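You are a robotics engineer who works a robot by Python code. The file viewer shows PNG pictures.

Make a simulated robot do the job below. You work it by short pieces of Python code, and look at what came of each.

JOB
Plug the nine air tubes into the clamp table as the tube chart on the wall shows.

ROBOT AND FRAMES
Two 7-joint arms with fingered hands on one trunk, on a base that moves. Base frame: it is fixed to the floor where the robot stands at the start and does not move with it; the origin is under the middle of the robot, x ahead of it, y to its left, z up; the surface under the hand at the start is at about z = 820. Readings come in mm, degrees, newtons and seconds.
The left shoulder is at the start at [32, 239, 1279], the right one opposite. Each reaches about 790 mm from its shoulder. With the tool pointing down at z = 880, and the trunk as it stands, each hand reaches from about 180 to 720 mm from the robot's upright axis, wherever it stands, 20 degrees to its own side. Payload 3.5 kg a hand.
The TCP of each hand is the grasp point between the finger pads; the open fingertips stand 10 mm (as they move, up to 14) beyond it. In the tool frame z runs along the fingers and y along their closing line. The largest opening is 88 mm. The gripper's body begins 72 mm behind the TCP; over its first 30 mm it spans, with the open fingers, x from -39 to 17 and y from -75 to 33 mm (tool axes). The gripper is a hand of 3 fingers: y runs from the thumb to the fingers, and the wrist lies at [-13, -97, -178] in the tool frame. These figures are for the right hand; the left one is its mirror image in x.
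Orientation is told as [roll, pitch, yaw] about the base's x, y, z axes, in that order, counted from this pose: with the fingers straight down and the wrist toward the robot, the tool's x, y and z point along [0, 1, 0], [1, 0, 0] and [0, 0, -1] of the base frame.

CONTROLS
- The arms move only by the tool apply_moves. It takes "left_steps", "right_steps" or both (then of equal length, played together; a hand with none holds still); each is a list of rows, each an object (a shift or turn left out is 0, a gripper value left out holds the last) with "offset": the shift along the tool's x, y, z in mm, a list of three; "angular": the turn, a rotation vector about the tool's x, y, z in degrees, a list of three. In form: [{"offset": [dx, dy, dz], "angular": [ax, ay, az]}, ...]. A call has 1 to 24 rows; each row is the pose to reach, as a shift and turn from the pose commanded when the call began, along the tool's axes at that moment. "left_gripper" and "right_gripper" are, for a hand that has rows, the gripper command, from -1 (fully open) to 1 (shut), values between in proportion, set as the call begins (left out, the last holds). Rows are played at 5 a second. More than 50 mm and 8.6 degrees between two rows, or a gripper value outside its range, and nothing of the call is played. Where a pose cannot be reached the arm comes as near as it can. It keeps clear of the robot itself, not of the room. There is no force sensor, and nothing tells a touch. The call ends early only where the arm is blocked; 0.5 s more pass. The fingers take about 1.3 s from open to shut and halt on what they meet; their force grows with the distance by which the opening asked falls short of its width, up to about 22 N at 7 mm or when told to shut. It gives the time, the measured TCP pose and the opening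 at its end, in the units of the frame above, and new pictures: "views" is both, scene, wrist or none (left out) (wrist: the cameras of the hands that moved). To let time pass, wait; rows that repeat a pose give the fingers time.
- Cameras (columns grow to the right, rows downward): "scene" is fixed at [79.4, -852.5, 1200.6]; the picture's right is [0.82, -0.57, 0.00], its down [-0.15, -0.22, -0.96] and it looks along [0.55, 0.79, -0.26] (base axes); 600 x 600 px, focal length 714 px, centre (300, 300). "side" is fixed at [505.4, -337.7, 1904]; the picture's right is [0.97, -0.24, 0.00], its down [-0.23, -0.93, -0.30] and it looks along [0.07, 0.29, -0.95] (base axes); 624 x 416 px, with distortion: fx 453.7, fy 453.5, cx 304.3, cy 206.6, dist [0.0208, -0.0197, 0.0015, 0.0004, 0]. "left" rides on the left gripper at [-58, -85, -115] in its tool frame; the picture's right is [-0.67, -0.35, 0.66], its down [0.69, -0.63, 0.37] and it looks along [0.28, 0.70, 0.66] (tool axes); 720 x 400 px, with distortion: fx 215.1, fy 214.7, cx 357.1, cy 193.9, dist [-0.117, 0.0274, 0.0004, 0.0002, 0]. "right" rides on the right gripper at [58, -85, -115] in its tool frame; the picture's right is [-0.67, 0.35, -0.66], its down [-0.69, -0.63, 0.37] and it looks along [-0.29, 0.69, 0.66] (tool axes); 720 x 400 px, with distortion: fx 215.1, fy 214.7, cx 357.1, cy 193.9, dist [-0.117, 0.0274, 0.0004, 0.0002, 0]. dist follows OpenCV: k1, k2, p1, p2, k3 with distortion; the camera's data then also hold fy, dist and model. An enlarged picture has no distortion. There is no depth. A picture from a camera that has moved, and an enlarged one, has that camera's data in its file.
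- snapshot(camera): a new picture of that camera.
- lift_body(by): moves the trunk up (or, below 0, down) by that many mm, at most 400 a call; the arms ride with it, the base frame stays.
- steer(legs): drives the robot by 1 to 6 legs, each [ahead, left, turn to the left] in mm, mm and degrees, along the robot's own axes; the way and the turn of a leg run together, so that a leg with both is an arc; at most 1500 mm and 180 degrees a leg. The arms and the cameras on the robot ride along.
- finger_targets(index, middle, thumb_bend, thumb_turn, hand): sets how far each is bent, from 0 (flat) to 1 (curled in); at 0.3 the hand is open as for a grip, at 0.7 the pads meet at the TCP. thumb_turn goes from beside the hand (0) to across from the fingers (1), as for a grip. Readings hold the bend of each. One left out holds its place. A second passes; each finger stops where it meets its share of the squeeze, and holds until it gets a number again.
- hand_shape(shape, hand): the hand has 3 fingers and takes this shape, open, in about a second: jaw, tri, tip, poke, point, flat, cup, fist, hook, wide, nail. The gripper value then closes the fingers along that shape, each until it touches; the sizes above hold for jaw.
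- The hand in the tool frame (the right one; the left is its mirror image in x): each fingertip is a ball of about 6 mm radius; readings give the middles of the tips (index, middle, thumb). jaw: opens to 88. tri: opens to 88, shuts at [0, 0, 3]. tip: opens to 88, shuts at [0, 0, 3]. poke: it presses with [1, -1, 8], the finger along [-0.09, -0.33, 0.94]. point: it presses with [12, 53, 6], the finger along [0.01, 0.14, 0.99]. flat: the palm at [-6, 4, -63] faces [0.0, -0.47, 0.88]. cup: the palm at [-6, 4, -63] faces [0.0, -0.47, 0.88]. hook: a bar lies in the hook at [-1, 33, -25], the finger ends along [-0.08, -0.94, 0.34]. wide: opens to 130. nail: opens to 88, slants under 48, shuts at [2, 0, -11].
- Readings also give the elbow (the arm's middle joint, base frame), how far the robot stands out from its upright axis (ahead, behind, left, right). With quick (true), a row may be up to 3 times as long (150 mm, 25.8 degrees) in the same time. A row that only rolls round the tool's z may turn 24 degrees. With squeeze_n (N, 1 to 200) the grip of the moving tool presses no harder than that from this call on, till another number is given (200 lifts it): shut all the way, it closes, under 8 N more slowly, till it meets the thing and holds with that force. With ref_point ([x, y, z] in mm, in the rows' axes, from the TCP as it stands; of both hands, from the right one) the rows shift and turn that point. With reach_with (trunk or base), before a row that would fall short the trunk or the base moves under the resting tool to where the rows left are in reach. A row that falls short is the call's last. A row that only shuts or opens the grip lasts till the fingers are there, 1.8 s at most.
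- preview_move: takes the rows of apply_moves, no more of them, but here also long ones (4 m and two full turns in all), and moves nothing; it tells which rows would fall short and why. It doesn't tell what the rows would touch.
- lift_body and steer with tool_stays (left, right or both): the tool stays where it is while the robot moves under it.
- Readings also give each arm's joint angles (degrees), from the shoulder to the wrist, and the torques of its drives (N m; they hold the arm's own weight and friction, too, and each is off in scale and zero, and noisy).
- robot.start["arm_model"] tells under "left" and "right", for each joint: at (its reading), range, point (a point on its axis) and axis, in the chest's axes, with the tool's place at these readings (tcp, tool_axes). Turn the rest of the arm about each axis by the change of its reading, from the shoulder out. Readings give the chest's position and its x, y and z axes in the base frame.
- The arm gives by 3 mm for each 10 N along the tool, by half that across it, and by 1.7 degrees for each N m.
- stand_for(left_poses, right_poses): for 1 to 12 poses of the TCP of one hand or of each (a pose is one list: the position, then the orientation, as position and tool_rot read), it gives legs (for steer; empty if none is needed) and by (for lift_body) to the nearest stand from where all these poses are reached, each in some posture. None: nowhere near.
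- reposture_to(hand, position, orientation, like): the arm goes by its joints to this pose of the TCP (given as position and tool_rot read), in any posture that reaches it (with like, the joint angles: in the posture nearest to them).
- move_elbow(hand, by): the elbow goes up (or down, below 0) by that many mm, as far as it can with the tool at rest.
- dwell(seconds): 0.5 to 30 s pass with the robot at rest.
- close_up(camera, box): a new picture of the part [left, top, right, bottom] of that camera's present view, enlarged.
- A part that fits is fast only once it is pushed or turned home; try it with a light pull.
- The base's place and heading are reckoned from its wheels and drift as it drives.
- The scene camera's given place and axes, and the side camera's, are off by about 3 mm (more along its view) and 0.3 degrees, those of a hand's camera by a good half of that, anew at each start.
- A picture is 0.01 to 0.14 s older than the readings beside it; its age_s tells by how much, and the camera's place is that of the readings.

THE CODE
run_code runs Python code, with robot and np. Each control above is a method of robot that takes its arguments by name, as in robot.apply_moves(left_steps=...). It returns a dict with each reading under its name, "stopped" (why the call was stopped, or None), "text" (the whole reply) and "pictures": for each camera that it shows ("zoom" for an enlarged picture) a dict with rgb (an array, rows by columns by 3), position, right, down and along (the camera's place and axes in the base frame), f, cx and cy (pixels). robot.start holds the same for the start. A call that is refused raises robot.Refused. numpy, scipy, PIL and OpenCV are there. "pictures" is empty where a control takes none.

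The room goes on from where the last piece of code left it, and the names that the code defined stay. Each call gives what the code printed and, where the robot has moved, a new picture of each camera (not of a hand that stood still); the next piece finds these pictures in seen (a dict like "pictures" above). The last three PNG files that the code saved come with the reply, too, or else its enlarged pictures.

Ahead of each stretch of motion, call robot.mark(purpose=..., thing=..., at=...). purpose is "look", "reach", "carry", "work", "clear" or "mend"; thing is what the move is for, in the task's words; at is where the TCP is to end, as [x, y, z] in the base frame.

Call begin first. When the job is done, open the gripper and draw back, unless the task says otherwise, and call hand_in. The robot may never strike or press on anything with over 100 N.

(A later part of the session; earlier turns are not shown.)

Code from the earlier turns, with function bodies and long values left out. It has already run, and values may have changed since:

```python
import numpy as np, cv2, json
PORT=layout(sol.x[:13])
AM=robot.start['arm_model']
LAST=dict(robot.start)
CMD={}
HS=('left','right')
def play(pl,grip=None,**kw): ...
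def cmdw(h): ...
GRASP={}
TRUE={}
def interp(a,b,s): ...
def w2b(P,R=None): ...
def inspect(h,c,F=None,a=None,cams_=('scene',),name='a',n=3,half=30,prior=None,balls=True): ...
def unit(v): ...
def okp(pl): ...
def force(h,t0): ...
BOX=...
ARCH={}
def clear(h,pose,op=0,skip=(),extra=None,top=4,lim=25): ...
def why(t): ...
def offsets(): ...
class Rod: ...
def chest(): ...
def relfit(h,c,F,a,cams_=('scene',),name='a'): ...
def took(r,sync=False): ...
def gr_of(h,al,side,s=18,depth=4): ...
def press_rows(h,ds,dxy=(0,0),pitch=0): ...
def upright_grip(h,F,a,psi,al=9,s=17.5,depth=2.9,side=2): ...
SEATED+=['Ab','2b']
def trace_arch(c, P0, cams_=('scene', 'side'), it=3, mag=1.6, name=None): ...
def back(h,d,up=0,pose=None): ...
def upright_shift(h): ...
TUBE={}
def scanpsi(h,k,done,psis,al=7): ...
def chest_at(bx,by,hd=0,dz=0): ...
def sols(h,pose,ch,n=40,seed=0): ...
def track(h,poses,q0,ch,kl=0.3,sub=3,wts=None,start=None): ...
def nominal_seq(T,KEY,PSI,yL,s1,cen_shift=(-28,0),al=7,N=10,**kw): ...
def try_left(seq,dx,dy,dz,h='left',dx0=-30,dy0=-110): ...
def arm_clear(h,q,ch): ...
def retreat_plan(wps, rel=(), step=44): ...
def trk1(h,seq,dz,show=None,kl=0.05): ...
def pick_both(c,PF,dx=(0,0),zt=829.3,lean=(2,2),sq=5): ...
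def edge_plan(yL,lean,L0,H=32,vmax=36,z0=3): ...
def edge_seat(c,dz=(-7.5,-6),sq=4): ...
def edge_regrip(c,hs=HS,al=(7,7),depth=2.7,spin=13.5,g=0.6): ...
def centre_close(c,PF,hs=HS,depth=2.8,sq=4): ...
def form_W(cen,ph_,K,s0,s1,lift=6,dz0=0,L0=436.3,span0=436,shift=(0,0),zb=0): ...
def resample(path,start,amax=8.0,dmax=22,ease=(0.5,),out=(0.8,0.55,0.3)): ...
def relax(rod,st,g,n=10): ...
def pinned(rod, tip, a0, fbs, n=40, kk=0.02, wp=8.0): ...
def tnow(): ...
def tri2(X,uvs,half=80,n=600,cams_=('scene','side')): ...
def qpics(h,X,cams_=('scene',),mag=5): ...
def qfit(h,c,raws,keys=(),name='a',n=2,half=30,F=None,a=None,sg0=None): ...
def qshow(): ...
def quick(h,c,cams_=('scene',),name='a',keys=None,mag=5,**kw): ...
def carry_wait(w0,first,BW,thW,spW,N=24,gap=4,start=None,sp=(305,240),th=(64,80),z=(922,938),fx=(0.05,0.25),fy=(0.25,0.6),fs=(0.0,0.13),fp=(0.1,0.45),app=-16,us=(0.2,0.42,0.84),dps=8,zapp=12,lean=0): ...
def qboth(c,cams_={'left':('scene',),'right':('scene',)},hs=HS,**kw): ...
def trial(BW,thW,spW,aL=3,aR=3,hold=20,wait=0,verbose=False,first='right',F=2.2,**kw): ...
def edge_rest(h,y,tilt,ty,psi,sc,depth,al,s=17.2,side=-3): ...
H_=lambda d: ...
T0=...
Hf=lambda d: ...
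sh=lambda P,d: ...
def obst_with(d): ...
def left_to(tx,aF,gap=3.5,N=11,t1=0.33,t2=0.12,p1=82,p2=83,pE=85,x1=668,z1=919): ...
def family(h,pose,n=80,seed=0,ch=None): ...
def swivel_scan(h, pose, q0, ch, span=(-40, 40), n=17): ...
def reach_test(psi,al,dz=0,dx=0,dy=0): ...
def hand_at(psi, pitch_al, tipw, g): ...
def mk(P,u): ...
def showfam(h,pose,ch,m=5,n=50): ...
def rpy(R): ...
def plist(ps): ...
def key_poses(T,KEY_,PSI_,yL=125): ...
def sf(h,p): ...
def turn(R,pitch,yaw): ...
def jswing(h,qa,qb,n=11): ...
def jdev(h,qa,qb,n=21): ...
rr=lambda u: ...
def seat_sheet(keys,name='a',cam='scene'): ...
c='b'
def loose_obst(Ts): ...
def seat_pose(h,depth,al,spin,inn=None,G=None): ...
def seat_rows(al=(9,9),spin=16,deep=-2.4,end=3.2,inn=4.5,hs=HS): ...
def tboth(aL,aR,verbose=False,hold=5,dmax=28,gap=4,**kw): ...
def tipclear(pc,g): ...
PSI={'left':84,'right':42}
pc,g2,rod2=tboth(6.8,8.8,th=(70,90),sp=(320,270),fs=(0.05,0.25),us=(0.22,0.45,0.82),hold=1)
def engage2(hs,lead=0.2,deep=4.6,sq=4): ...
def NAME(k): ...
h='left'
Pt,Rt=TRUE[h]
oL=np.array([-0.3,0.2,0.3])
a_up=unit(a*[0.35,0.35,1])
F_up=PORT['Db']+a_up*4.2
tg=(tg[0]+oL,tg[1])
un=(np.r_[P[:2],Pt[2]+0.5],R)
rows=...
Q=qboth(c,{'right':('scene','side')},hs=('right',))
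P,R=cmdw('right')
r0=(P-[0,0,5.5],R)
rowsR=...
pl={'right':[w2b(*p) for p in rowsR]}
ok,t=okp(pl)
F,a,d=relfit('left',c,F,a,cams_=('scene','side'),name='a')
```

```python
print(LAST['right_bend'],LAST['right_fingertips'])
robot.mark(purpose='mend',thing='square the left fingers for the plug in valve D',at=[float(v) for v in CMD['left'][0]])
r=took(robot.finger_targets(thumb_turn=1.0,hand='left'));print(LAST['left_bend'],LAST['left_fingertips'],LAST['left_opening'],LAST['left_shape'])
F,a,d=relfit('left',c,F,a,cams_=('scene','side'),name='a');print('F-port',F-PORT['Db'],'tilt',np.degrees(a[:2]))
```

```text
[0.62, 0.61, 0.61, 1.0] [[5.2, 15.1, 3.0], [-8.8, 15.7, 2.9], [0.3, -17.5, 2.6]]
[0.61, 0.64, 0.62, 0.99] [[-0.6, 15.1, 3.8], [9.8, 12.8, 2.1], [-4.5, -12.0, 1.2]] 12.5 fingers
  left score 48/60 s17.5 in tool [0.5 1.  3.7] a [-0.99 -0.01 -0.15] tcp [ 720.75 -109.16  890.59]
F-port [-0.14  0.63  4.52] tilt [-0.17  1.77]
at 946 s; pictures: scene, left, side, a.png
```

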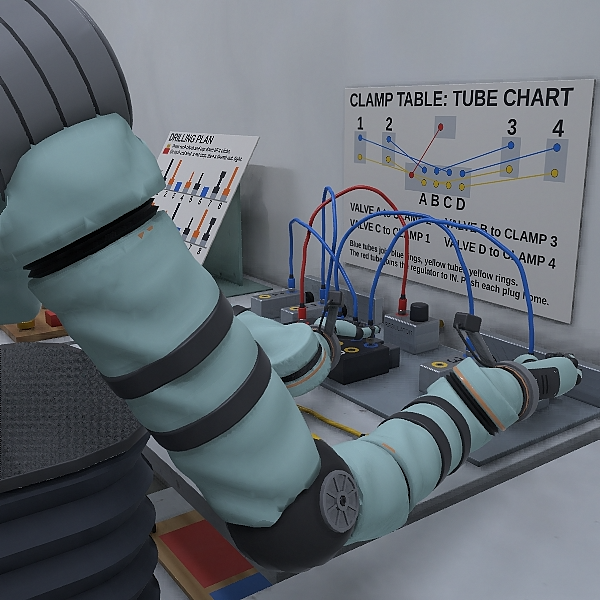

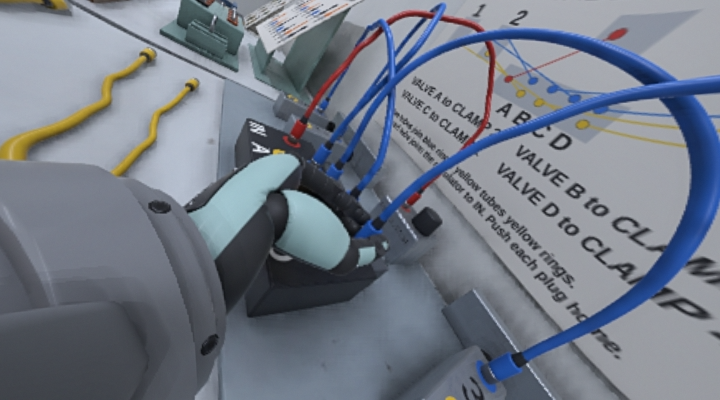

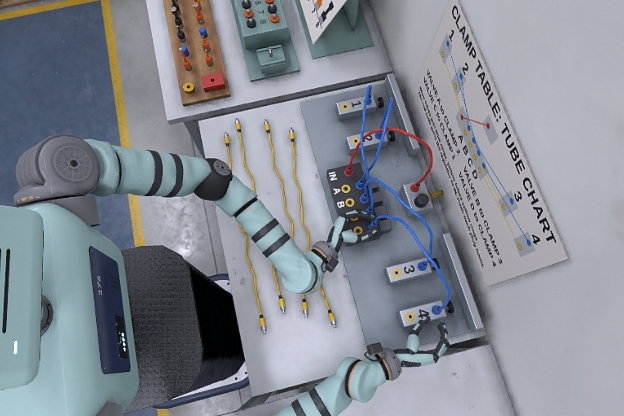

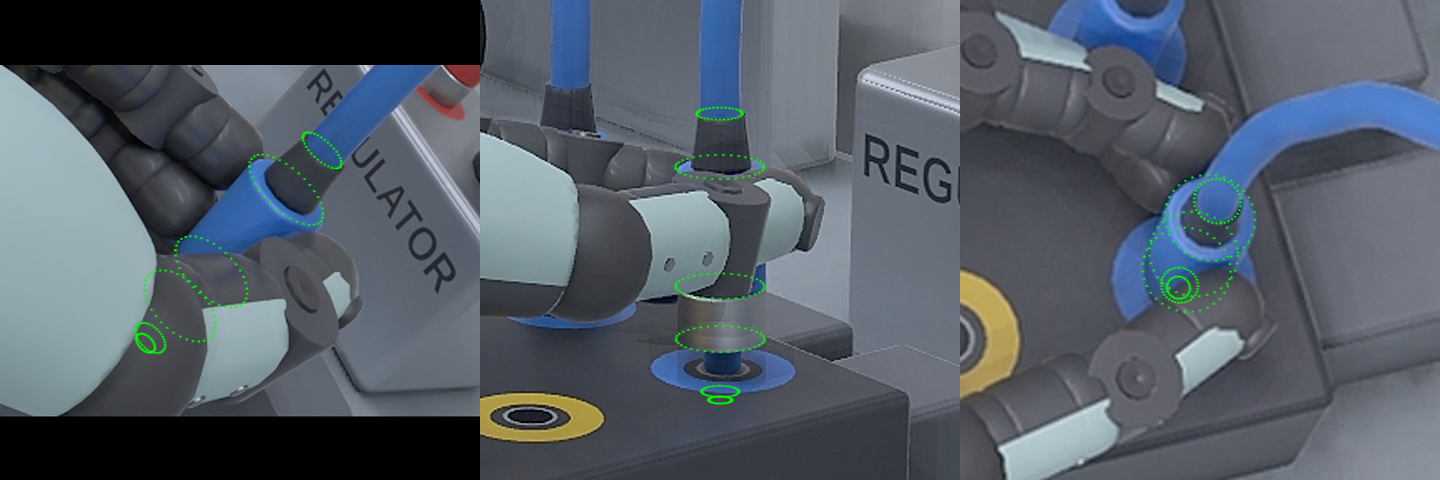

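```python
play({'left':[CMD['left']]},grip={'left':0.48});print(LAST['left_bend'],LAST['left_fingertips'],LAST['left_opening'],LAST['left_shape'],LAST['time_s'])
F,a,d=relfit('left',c,F,a,cams_=('scene','side'),name='a');print('F-port',F-PORT['Db'],'tilt',np.degrees(a[:2]))
```

```text
[0.6, 0.62, 0.6, 1.0] [[-4.7, 17.2, 3.4], [8.8, 14.3, 2.6], [-0.5, -18.5, 1.9]] 23.1 jaw 946.7
  left score 76/90 s17.5 in tool [-0.1  1.9  3.9] a [-0.99 -0.03 -0.17] tcp [ 720.58 -110.04  890.21]
F-port [0.43 0.79 4.63] tilt [-1.19  1.3 ]
at 947 s; pictures: scene, left, side, a.png
```

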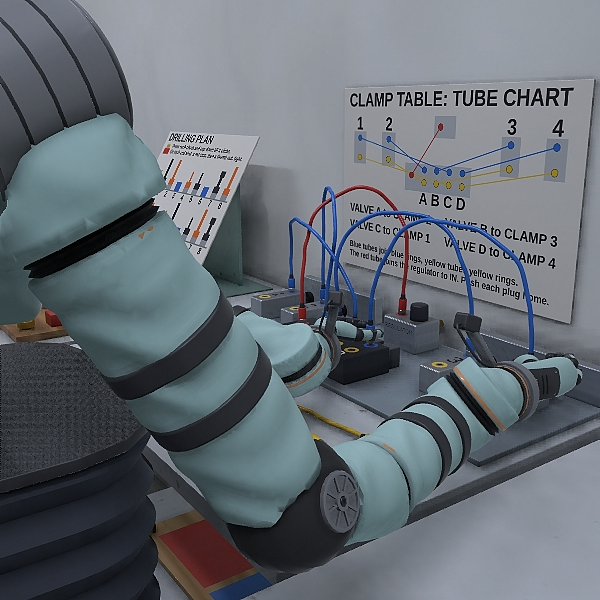

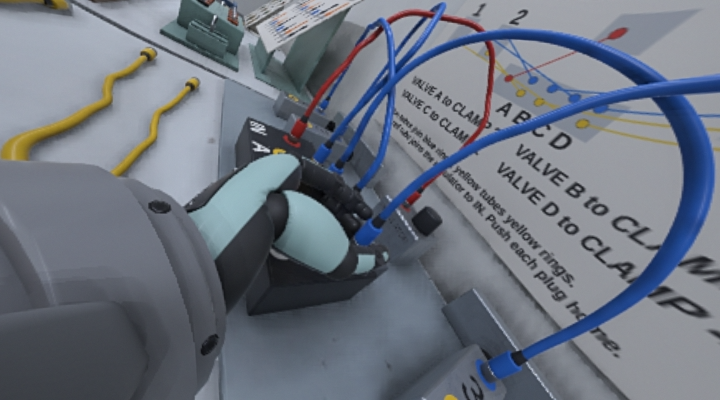

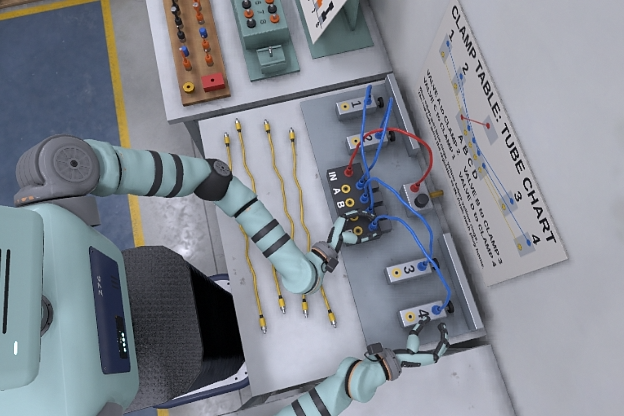

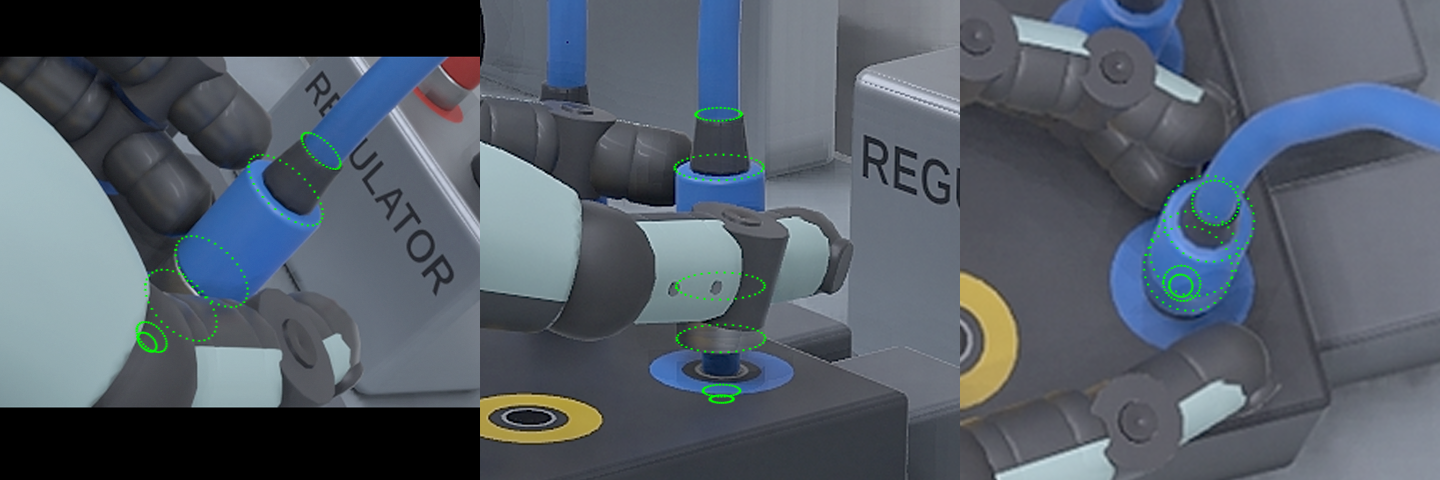

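```python
h='left';P,R=cmdw(h)
robot.mark(purpose='work',thing='push the plug home in the blue ring of valve D',at=[float(v) for v in P-[0,0,17]])
play({h:[w2b(P+[0.7,1.0,0.5],R)]*2},grip={h:1},squeeze_n=20);print(LAST['left_fingertips'],LAST['left_opening'],LAST['time_s'])
F,a=inspect(h,c,F,a,cams_=('scene','side'),name='a');print('F-port',F-PORT['Db'],'tilt',np.degrees(a[:2]),upright_shift(h),offsets()[h][0])
```

```text
[[-5.3, 7.9, 2.9], [9.3, 9.7, 3.6], [-0.1, -15.9, 3.6]] 11.4 947.8
  pnp left 2 d [-0.24 -0.15 -0.49  0.   -0.   -0.  ] rms 0.18
  left score 58/75 {'left': 28, 'scene': 18, 'side': 29} off [-0.03 -0.24  0.04  0.01 -0.02  0.  ] sd [0.29 0.27 0.25 0.27 0.33]
    F [ 724.87 -109.51  872.23] a [0.04 0.05 1.  ] | s at TCP 17.9 yz [-2.36  2.84] alpha 6.3 side 0.6
F-port [0.31 0.23 4.72] tilt [2.24 2.94] [-1.   -1.15] [-1.11 -0.33  0.93]
at 948 s; pictures: scene, left, side, a.png
```

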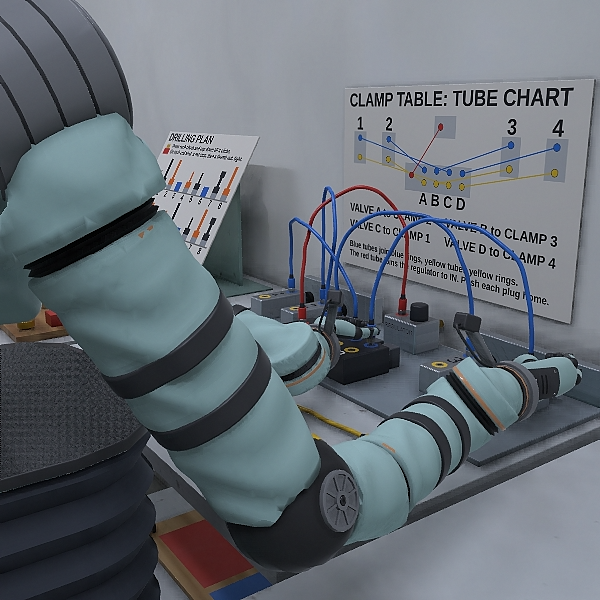

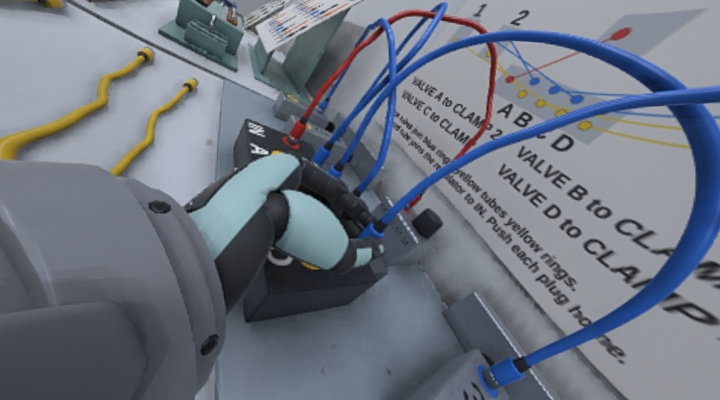

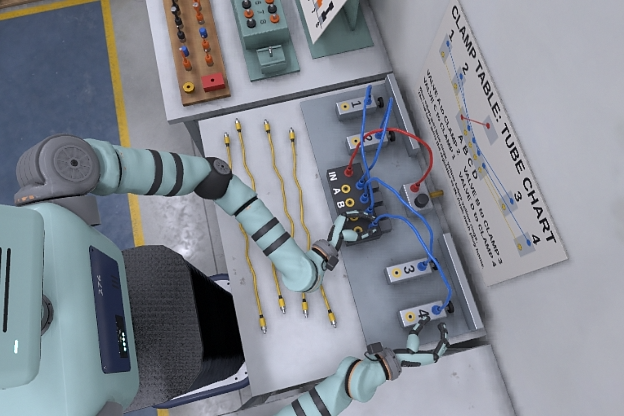

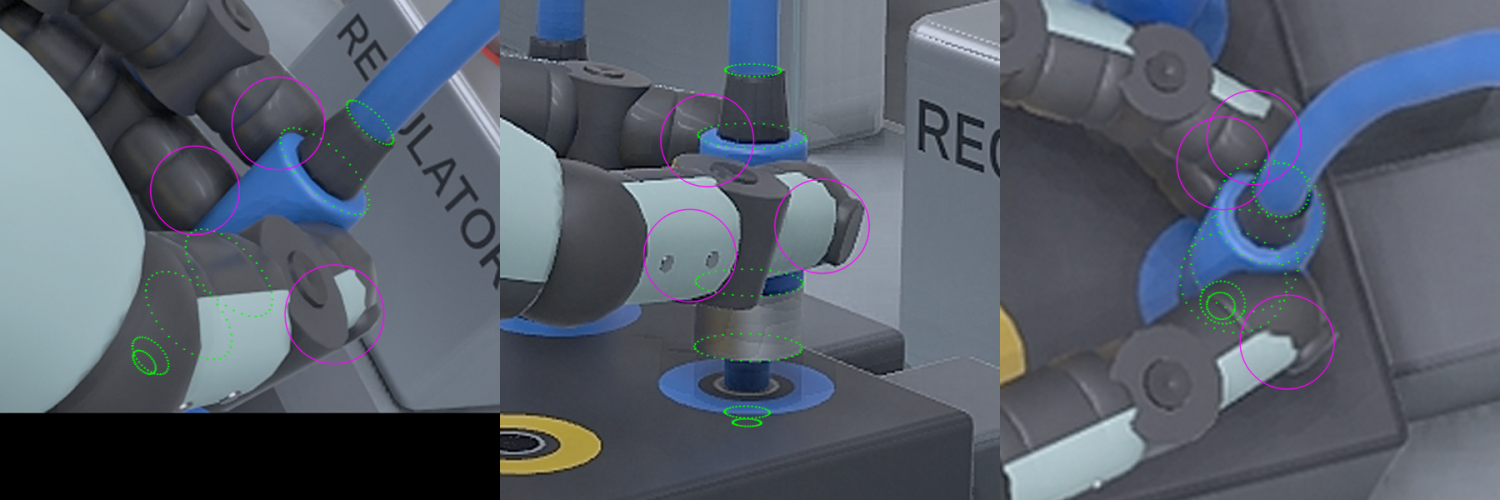

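```python
play({h:press_rows(h,[0.3,1.5,5.5,10,14,17,18],dxy=(-0.6,-1.3),pitch=1.0)})
F,a=inspect(h,c,PORT['Db']+[0,0,0.5],np.array([0,0,1.]),cams_=('scene','side'),name='a');print('F-port',F-PORT['Db'],'tilt',np.degrees(a[:2]),force(h,T0[h]),LAST['left_fingertips'])
```

```text
pnp left 4 d [-0.33 -0.25  0.11 -0.02 -0.   -0.  ] rms 0.14
  left score 59/74 {'left': 28, 'scene': 21, 'side': 25} off [ 0.24  0.28 -0.15  0.   -0.13 -0.21] sd [0.28 0.24 0.21 0.26 0.32]
    F [ 725.07 -108.97  867.52] a [ 0.01 -0.01  1.  ] | s at TCP 11.8 yz [-1.06  4.94] alpha 7.9 side -3.1
F-port [0.5  0.77 0.01] tilt [ 0.51 -0.62] [  1.7  -2.9 -20.3] [[-8.1, 7.1, 3.3], [7.0, 7.8, 2.7], [-5.9, -12.9, 1.8]]
at 950 s; pictures: scene, left, side, a.png
```

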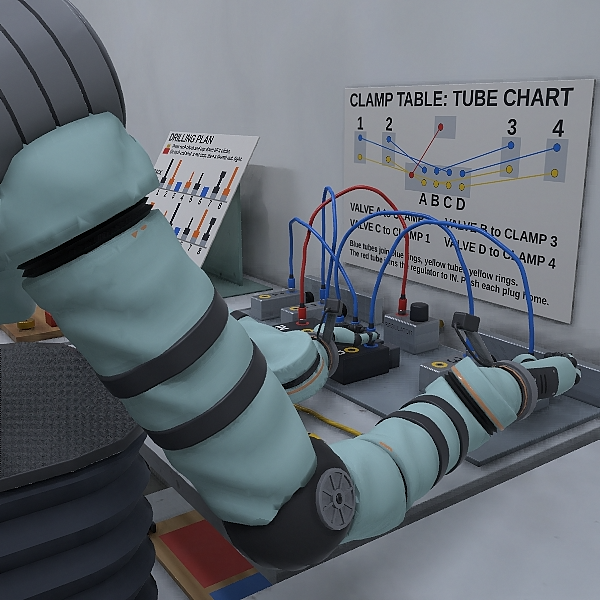

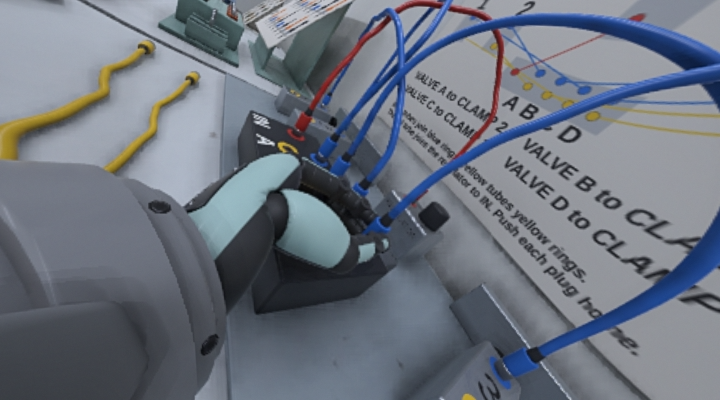

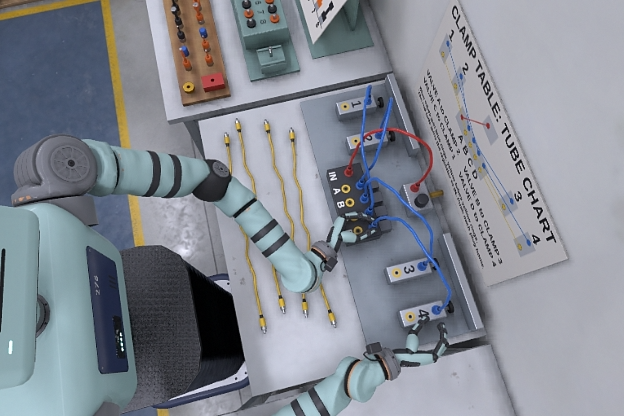

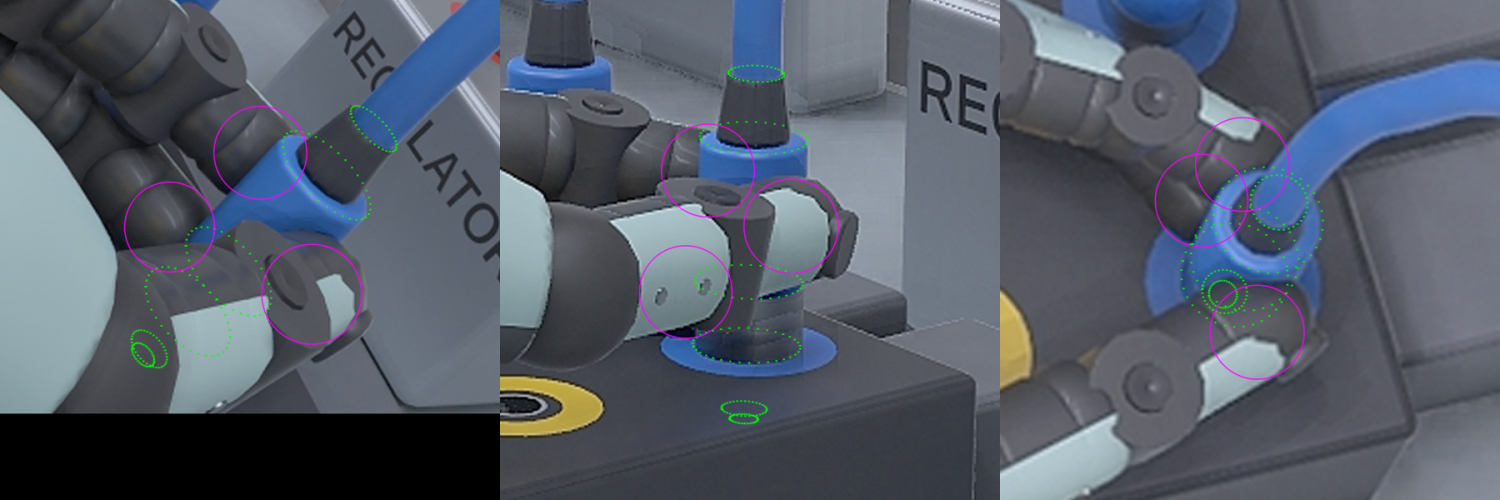

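```python
robot.mark(purpose='work',thing='light pull on the plug in valve D',at=[float(v) for v in cmdw(h)[0]+[0,0,17]])
play({h:press_rows(h,[-7,-13,-16.5,-17.5])})
F,a=inspect(h,c,PORT['Db']+[0,0,0.3],np.array([0,0,1.]),cams_=('scene','side'),name='a');print('F-port',F-PORT['Db'],'tilt',np.degrees(a[:2]),force(h,T0[h]),LAST['left_fingertips'],offsets()[h][0])
```

```text
pnp left 4 d [-0.64  0.26  0.64 -0.02  0.   -0.16] rms 0.65
  left score 57/65 {'left': 22, 'scene': 22, 'side': 21} off [ 0.1   0.08 -0.08  0.02 -0.03 -0.07] sd [0.28 0.23 0.2  0.23 0.29]
    F [ 725.23 -109.63  868.62] a [0.05 0.   1.  ] | s at TCP 20.7 yz [-1.31  4.88] alpha 6.3 side -2.4
F-port [0.67 0.11 1.12] tilt [2.96 0.01] [ 1.  -0.3  5.9] [[-8.0, 4.2, 1.3], [8.5, 8.0, 2.5], [1.9, -10.7, 2.2]] [-0.34  0.18  0.75]
at 952 s; pictures: scene, left, side, a.png
```

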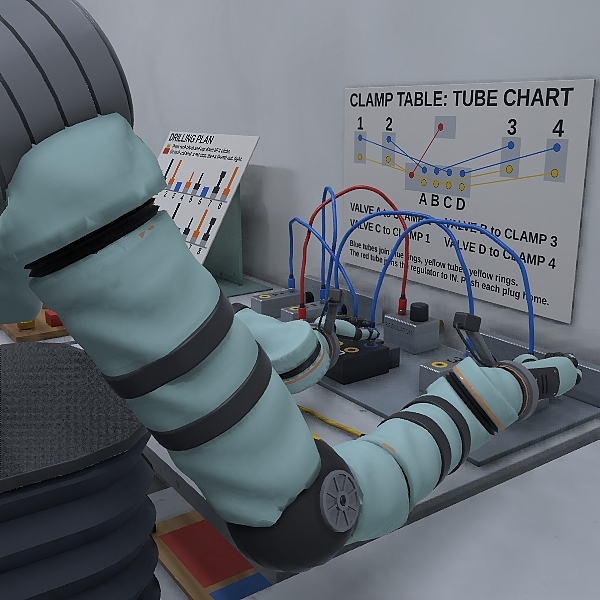

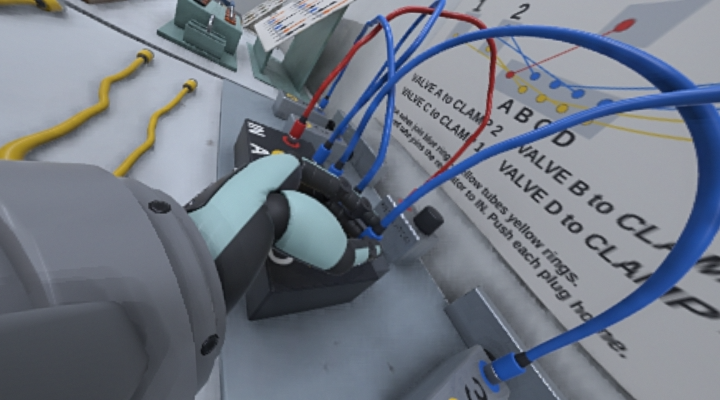

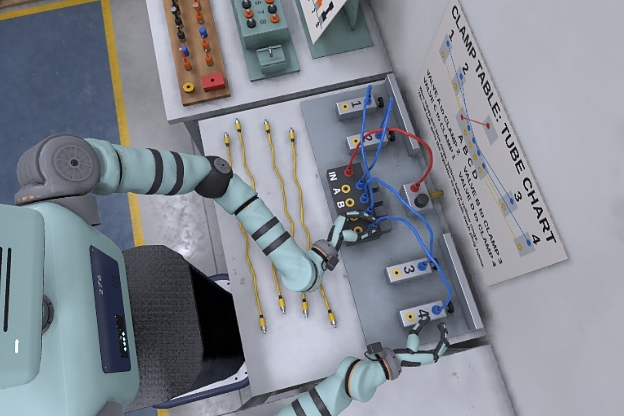

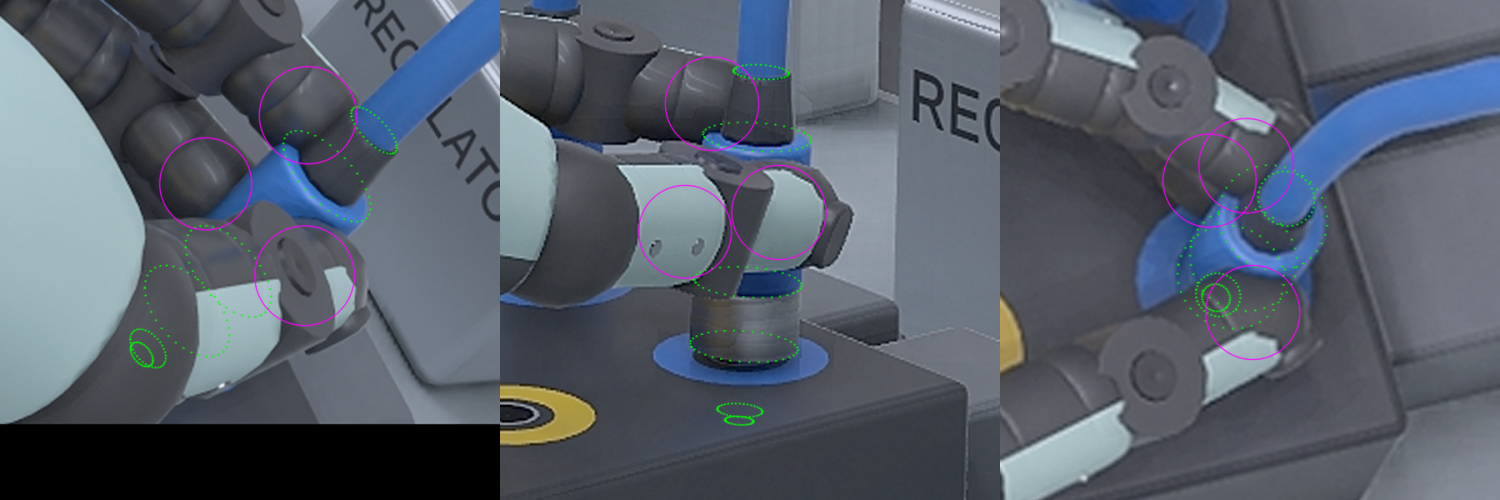

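```python
robot.mark(purpose='work',thing='push the plug home in the blue ring of valve D',at=[float(v) for v in cmdw(h)[0]-[0,0,10]])
play({h:press_rows(h,[5.5,9.5,10.5])});SEATED.append('Db')
seat_sheet(['Cb','Db','4b','3b'],name='a');print(force(h,T0[h]))
ARCH['D4b']=trace_arch('b',rod2.P,name='c');print(ARCH['D4b'][::3].round().tolist())
```

```text
[  2.4  -4.8 -15.8]
[[725.0, -110.0, 915.0], [732.0, -115.0, 968.0], [746.0, -130.0, 1017.0], [754.0, -165.0, 1046.0], [778.0, -209.0, 1058.0], [785.0, -262.0, 1040.0], [801.0, -301.0, 1018.0], [799.0, -319.0, 970.0], [806.0, -326.0, 915.0]]
at 953 s; pictures: scene, left, side, a.png, c.png
```

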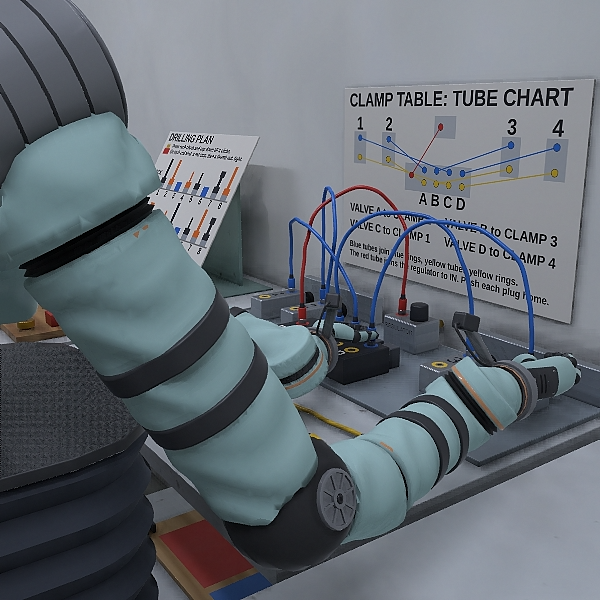

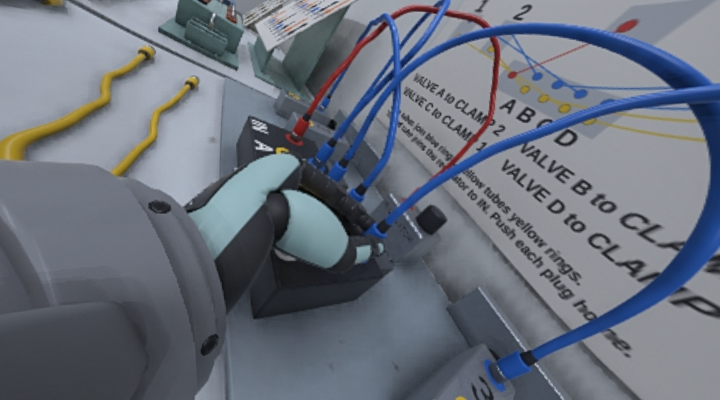

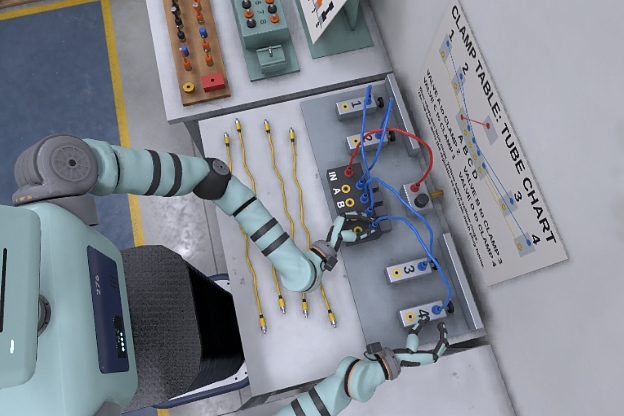

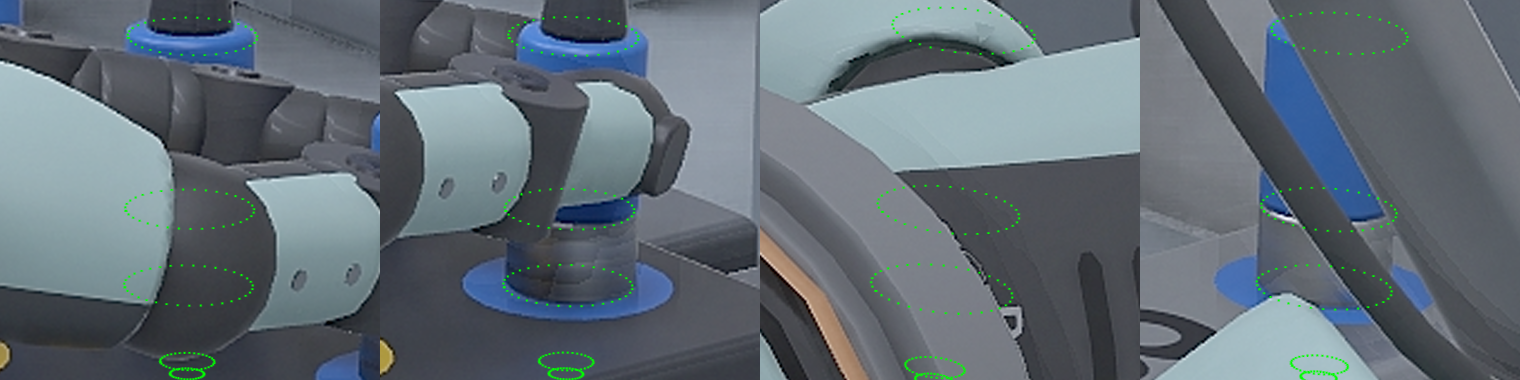

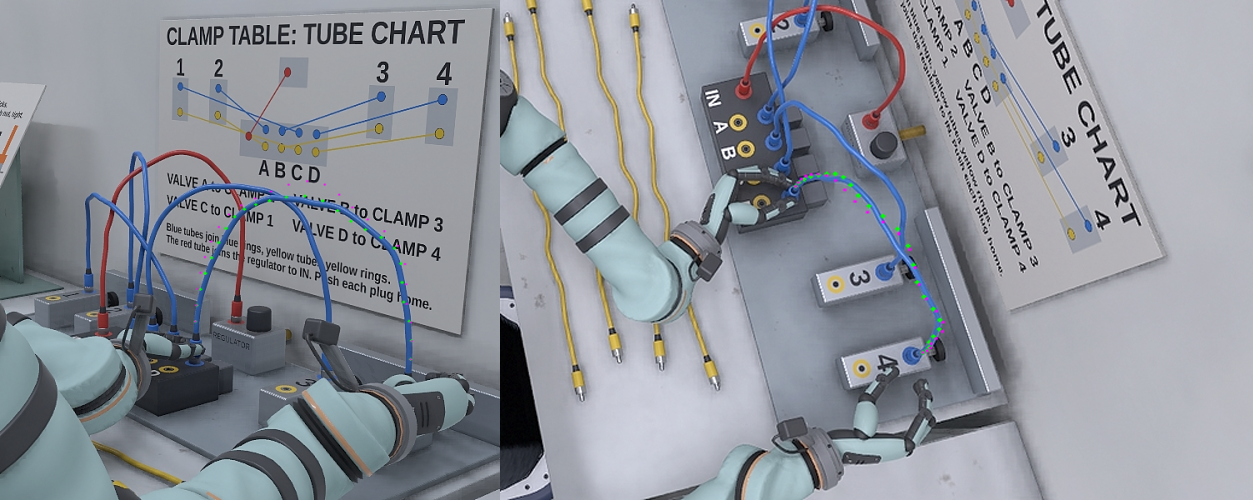

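```python
import time
from PIL import Image
for cam,nm in (('scene','a'),('side','b')):
    p=robot.snapshot(camera=cam)['pictures'][cam]
    Image.fromarray(p['rgb']).resize((p['rgb'].shape[1]*2,p['rgb'].shape[0]*2),Image.LANCZOS).save(nm+'.png')
```

```text
at 953 s; pictures: a.png, b.png
```

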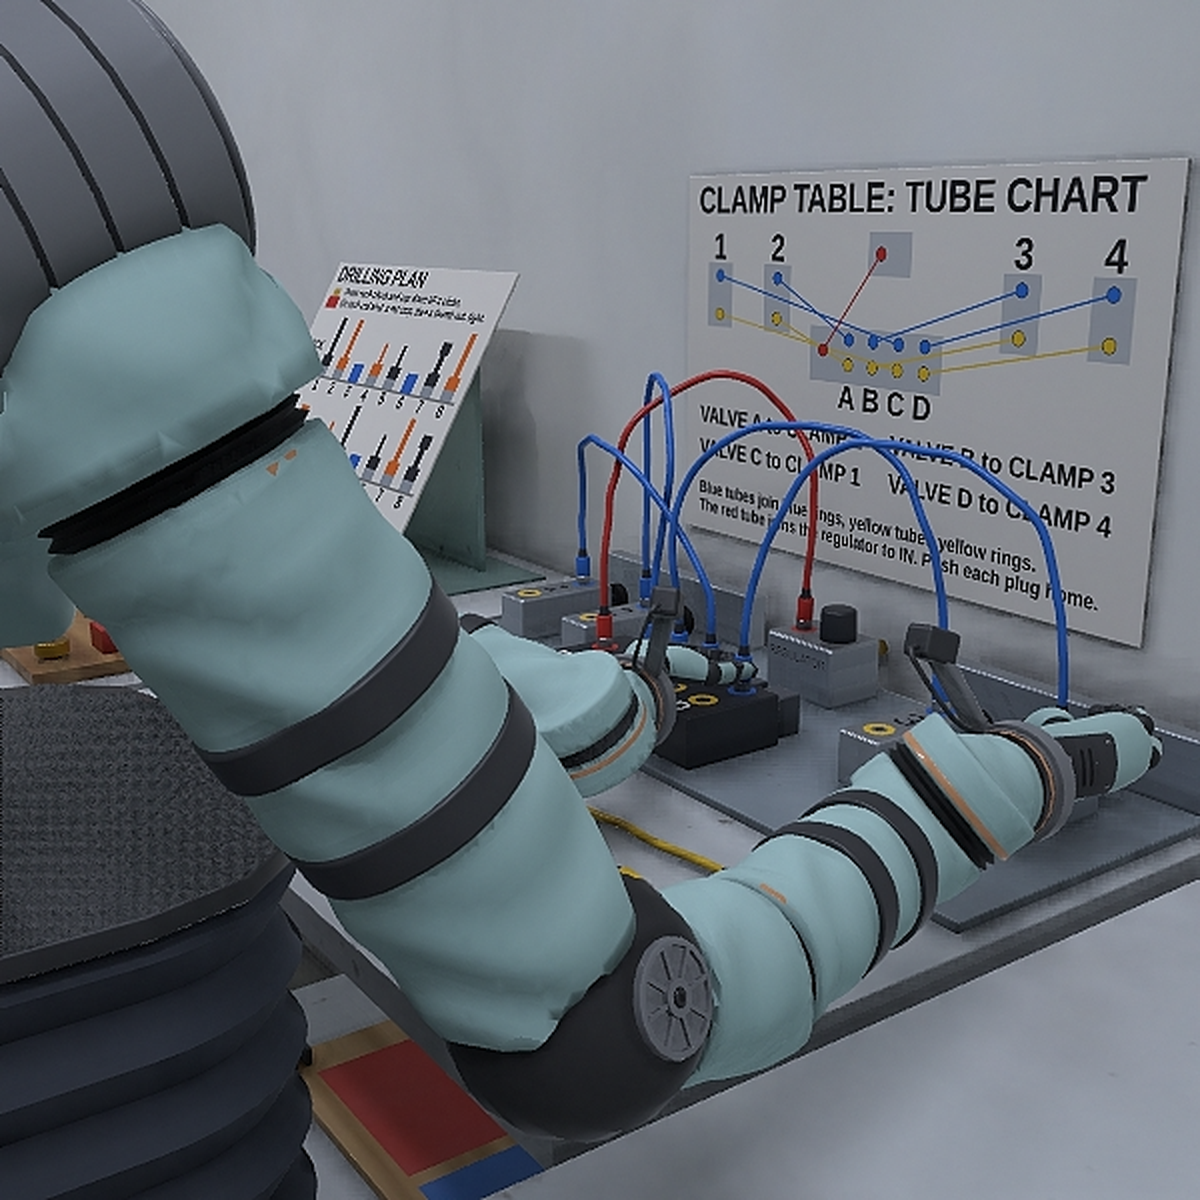

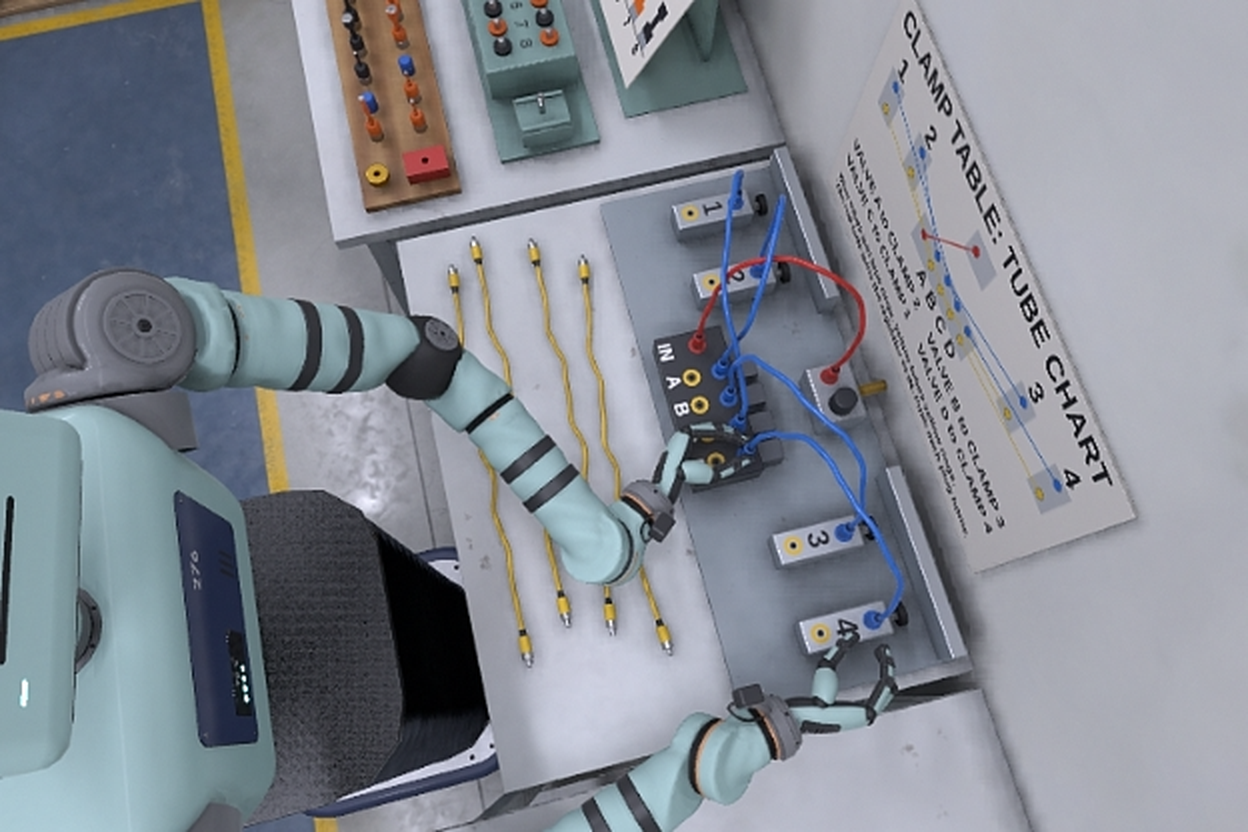

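```python
print({h:np.round(LAST[h+'_joints'] if h+'_joints' in LAST else 0) for h in HS});print([k for k in LAST if 'left' in k or 'chest' in k])
print(chest()[0], TUBE['T8'])
for h,k,done,ps in (('left','2y',[],range(0,70,10)),('right','Ay',[],range(30,100,10)),('left','1y',['2y','Ay'],range(0,70,10)),('right','Cy',['2y','Ay'],range(30,100,10)),('left','By',['2y','Ay','Cy','1y'],range(50,120,10)),('left','Dy',['2y','Ay','Cy','1y','By','3y'],range(50,120,10)),('right','3y',[],range(10,80,10)),('right','4y',['3y'],range(10,80,10))):
    scanpsi(h,k,done,ps)
```

```text
{'left': np.int64(0), 'right': np.int64(0)}
['left_position', 'left_tool_rot', 'left_opening', 'left_shape', 'left_bend', 'left_fingertips', 'left_joint angles', 'left_joint torques', 'left_elbow', 'trunk travel left (down, up)', 'chest position', 'chest axes', "left joints allow a turn about the tool's z of"]
[ 124.1 -204.6 1209.3] {'c': 'y', 'left': (array([602.09, 202.73, 825.9 ]), array([-0.14, -0.99,  0.  ])), 'right': (array([ 581.54, -299.19,  825.9 ]), array([-0.09,  1.  , -0.  ]))}
left 2y 0:7 flan/clamp1 | 10:11 thum/clamp2 | 20:11 thum/clamp2 | 30:11 thum/clamp2 | 40:11 thum/clamp2 | 50:11 thum/clamp2 | 60:11 thum/clamp2
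right Ay 30:10 thum/valve | 40:10 thum/valve | 50:10 thum/valve | 60:10 thum/valve | 70:10 thum/valve | 80:10 thum/valve | 90:10 thum/valve
left 1y 0:-12 wris/benchblock | 10:-20 wris/benchpin | 20:-7 wris/benchblock | 30:11 thum/clamp1 | 40:11 thum/clamp1 | 50:11 thum/clamp1 | 60:11 thum/clamp1
right Cy 30:10 thum/valve | 40:10 thum/valve | 50:10 thum/valve | 60:10 thum/valve | 70:10 thum/valve | 80:10 thum/valve | 90:10 thum/valve
left By 50:-11 midd/Ay | 60:-6 midd/Ay | 70:-1 inde/Ay | 80:3 inde/Ay | 90:5 thum/Cy | 100:0 thum/Cy | 110:-4 thum/Cy
left Dy 50:-11 midd/Cy | 60:-6 midd/Cy | 70:-1 inde/Cy | 80:3 inde/Cy | 90:6 inde/Cy | 100:10 inde/Cy | 110:11 thum/valve
right 3y 10:11 thum/clamp3 | 20:11 thum/clamp3 | 30:11 thum/clamp3 | 40:11 thum/clamp3 | 50:11 thum/clamp3 | 60:11 thum/clamp3 | 70:10 thum/clamp3
right 4y 10:11 thum/clamp4 | 20:11 thum/clamp4 | 30:11 thum/clamp4 | 40:11 thum/clamp4 | 50:11 thum/clamp4 | 60:11 thum/clamp4 | 70:10 thum/clamp4
at 953 s; pictures: none, as the robot has not moved
```

```python
scanpsi('right','Cy',['2y','Ay','By'],range(30,100,10))
scanpsi('left','By',['2y','Ay'],range(50,120,10))
for h in HS: print(h,np.round(LAST[h+'_joint angles']),cmdw(h)[0].round(1),TRUE[h][0].round(1))
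print(np.array(AM['left']['range']).T, np.array(AM['right']['range']).T)
print(BOX)
for k,v in ARCH.items(): print(k,v[::3].round().tolist())
```

```text
right Cy 30:10 thum/valve | 40:10 thum/valve | 50:10 thum/valve | 60:10 thum/valve | 70:10 thum/valve | 80:9 thum/By | 90:5 thum/By
left By 50:-11 midd/Ay | 60:-6 midd/Ay | 70:-1 inde/Ay | 80:3 inde/Ay | 90:6 inde/Ay | 100:9 thum/valve | 110:9 thum/valve
left [ 47.  14. -68.  70. 109. 112. -25.] [ 721.3 -107.6  880.3] [ 721.7 -107.8  890. ]
right [ 27.  14. -16.  73. -27. -13. 135.] [ 783.6 -349.7  900.3] [ 805.4 -327.4  887.1]
[[ -66.  -23. -147.    2. -164. -164. -172.]
 [ 170.  147.  147.  144.  164.  164.  172.]] [[ -66.  -23. -147.    2. -164. -164. -172.]
 [ 170.  147.  147.  144.  164.  164.  172.]]
{'valve': ([656.6, -133, 820], [741, 56, 867.4]), 'solen': ([741, -125, 820], [772, 14, 856]), 'plate': ([643, -388, 810], [915, 280, 827.4]), 'table': ([367, -405, 700], [930, 294, 819.5]), 'reg': ([820, -106, 820], [877, -22, 877.5]), 'fenceR': ([876, -388, 820], [890, -150, 876]), 'fenceL': ([876, 40, 820], [890, 280, 876]), 'wall': ([918, -900, 0], [1000, 900, 2000]), 'clamp1': ([727, np.float64(195.12241123267705), 820], [828, np.float64(233.12241123267705), 867.5]), 'pad1': ([828, np.float64(198.12241123267705), 830], [860, np.float64(230.12241123267705), 866]), 'clamp2': ([727, np.float64(95.12305383565628), 820], [828, np.float64(133.12305383565626), 867.5]), 'pad2': ([828, np.float64(98.12305383565628), 830], [860, np.float64(130.12305383565626), 866]), 'clamp3': ([727, np.float64(-244.80340969730833), 820], [828, np.float64(-206.80340969730833), 867.5]), 'pad3': ([828, np.float64(-241.80340969730833), 830], [860, np.float64(-209.80340969730833), 866]), 'clamp4': ([727, np.float64(-344.8027670943291), 820],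 [828, np.float64(-306.8027670943291), 867.5]), 'pad4': ([828, np.float64(-341.8027670943291), 830], [860, np.float64(-309.8027670943291), 866]), 'benchbase': ([520, 372, 700], [670, 700, 828]), 'benchblock': ([563, 378, 820], [632, 428, 862]), 'benchpin': ([591, 397, 820], [603, 409, 898]), 'boring': ([528, 448, 820], [652, 700, 908]), 'benchsign': ([690, 395, 820], [890, 700, 1100]), 'benchwood': ([330, 332, 820], [462, 700, 895])}
red [[707.0, 37.0, 902.0], [706.0, 37.0, 930.0], [705.0, 36.0, 957.0], [708.0, 39.0, 984.0], [718.0, 44.0, 1011.0], [735.0, 47.0, 1039.0], [758.0, 42.0, 1062.0], [783.0, 27.0, 1076.0], [807.0, 6.0, 1078.0], [828.0, -13.0, 1066.0], [843.0, -27.0, 1044.0], [852.0, -34.0, 1017.0], [854.0, -38.0, 989.0], [851.0, -41.0, 960.0], [848.0, -44.0, 931.0]]
A2b [[807.0, 114.0, 901.0], [805.0, 116.0, 957.0], [802.0, 116.0, 1013.0], [786.0, 91.0, 1053.0], [764.0, 45.0, 1078.0], [743.0, 16.0, 1051.0], [741.0, -0.0, 1009.0], [732.0, 5.0, 955.0], [725.0, -2.0, 900.0]]
C1b [[805.0, 212.0, 914.0], [794.0, 201.0, 967.0], [777.0, 172.0, 1005.0], [753.0, 131.0, 1013.0], [738.0, 78.0, 1023.0], [718.0, 31.0, 1012.0], [725.0, -18.0, 1000.0], [722.0, -54.0, 954.0], [725.0, -74.0, 901.0]]
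B3b [[725.0, -37.0, 902.0], [726.0, -36.0, 974.0], [729.0, -54.0, 1031.0], [744.0, -108.0, 1056.0], [779.0, -156.0, 1060.0], [792.0, -192.0, 1026.0], [799.0, -218.0, 996.0], [796.0, -224.0, 952.0], [806.0, -226.0, 902.0]]
D4b [[725.0, -110.0, 915.0], [732.0, -115.0, 968.0], [746.0, -130.0, 1017.0], [754.0, -165.0, 1046.0], [778.0, -209.0, 1058.0], [785.0, -262.0, 1040.0], [801.0, -301.0, 1018.0], [799.0, -319.0, 970.0], [806.0, -326.0, 915.0]]
at 953 s; pictures: none, as the robot has not moved
```

```python
def ret_left():
    P,R=cmdw('left');p0=(P+[0,0,9],R);return [p0,back('left',60,10,p0),back('left',130,40,p0)]
def ret_right():
    return [back('right',60,25)]
def pv(seq,pre_,dx=0,dy=0,dz=0):
    pl={h:[w2b(*p) for p in pre_[h]]+[w2b(P-[dx,dy,dz],R) for P,R in seq[h]] for h in HS};n=max(len(v) for v in pl.values())
    for h in HS: pl[h]=[pl[h][0]]*(n-len(pl[h]))+pl[h]
    return pl
KEY={'left':'2y','right':'Ay'}
for psi in ((25,55),(15,55),(35,50)):
    PSI=dict(zip(HS,psi))
    seq=nominal_seq('T8',KEY,PSI,170,28,cen_shift=(-26,0),N=8,th=(70,90),sp=(320,270),fs=(0.05,0.25))
    pre_={'left':ret_left(),'right':ret_right()}
    for dy in (0,80,160):
        pl=pv(seq,pre_,0,dy)
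        print(psi,dy,len(pl['left']),{h:why(okp({h:pl[h]})[1]) for h in HS})
print(okp(pv(seq,pre_))[1][:600])
```

```text
(25, 55) 0 19 {'left': 'ok', 'right': 'r7 other arm 13.0'}
(25, 55) 80 19 {'left': 'r4 joint 3,  8.0', 'right': 'r14 other arm 22.0'}
(25, 55) 160 19 {'left': 'r4 joint 3,  15.0', 'right': 'r15 other arm 10.0'}
(15, 55) 0 19 {'left': 'ok', 'right': 'r7 other arm 13.0'}
(15, 55) 80 19 {'left': 'r4 joint 3,  8.0', 'right': 'r14 other arm 22.0'}
(15, 55) 160 19 {'left': 'r4 joint 3,  15.0', 'right': 'r15 other arm 10.0'}
(35, 50) 0 19 {'left': 'ok', 'right': 'r7 other arm 13.0'}
(35, 50) 80 19 {'left': 'r4 joint 3,  8.0', 'right': 'r14 other arm 21.0'}
(35, 50) 160 19 {'left': 'r4 joint 3,  15.0', 'right': 'r16 other arm 45.0'}
right hand would fall short: row 15, 16, 17, 18, 19 (row 15: the arm would meet the robot's body; short by 44.0 mm and 1.0 degrees; the last pose is in reach with the trunk moved by -150.0 mm; with reach_with the robot looks for a place from which the rows are in reach)
at 953 s; pictures: scene, side
```

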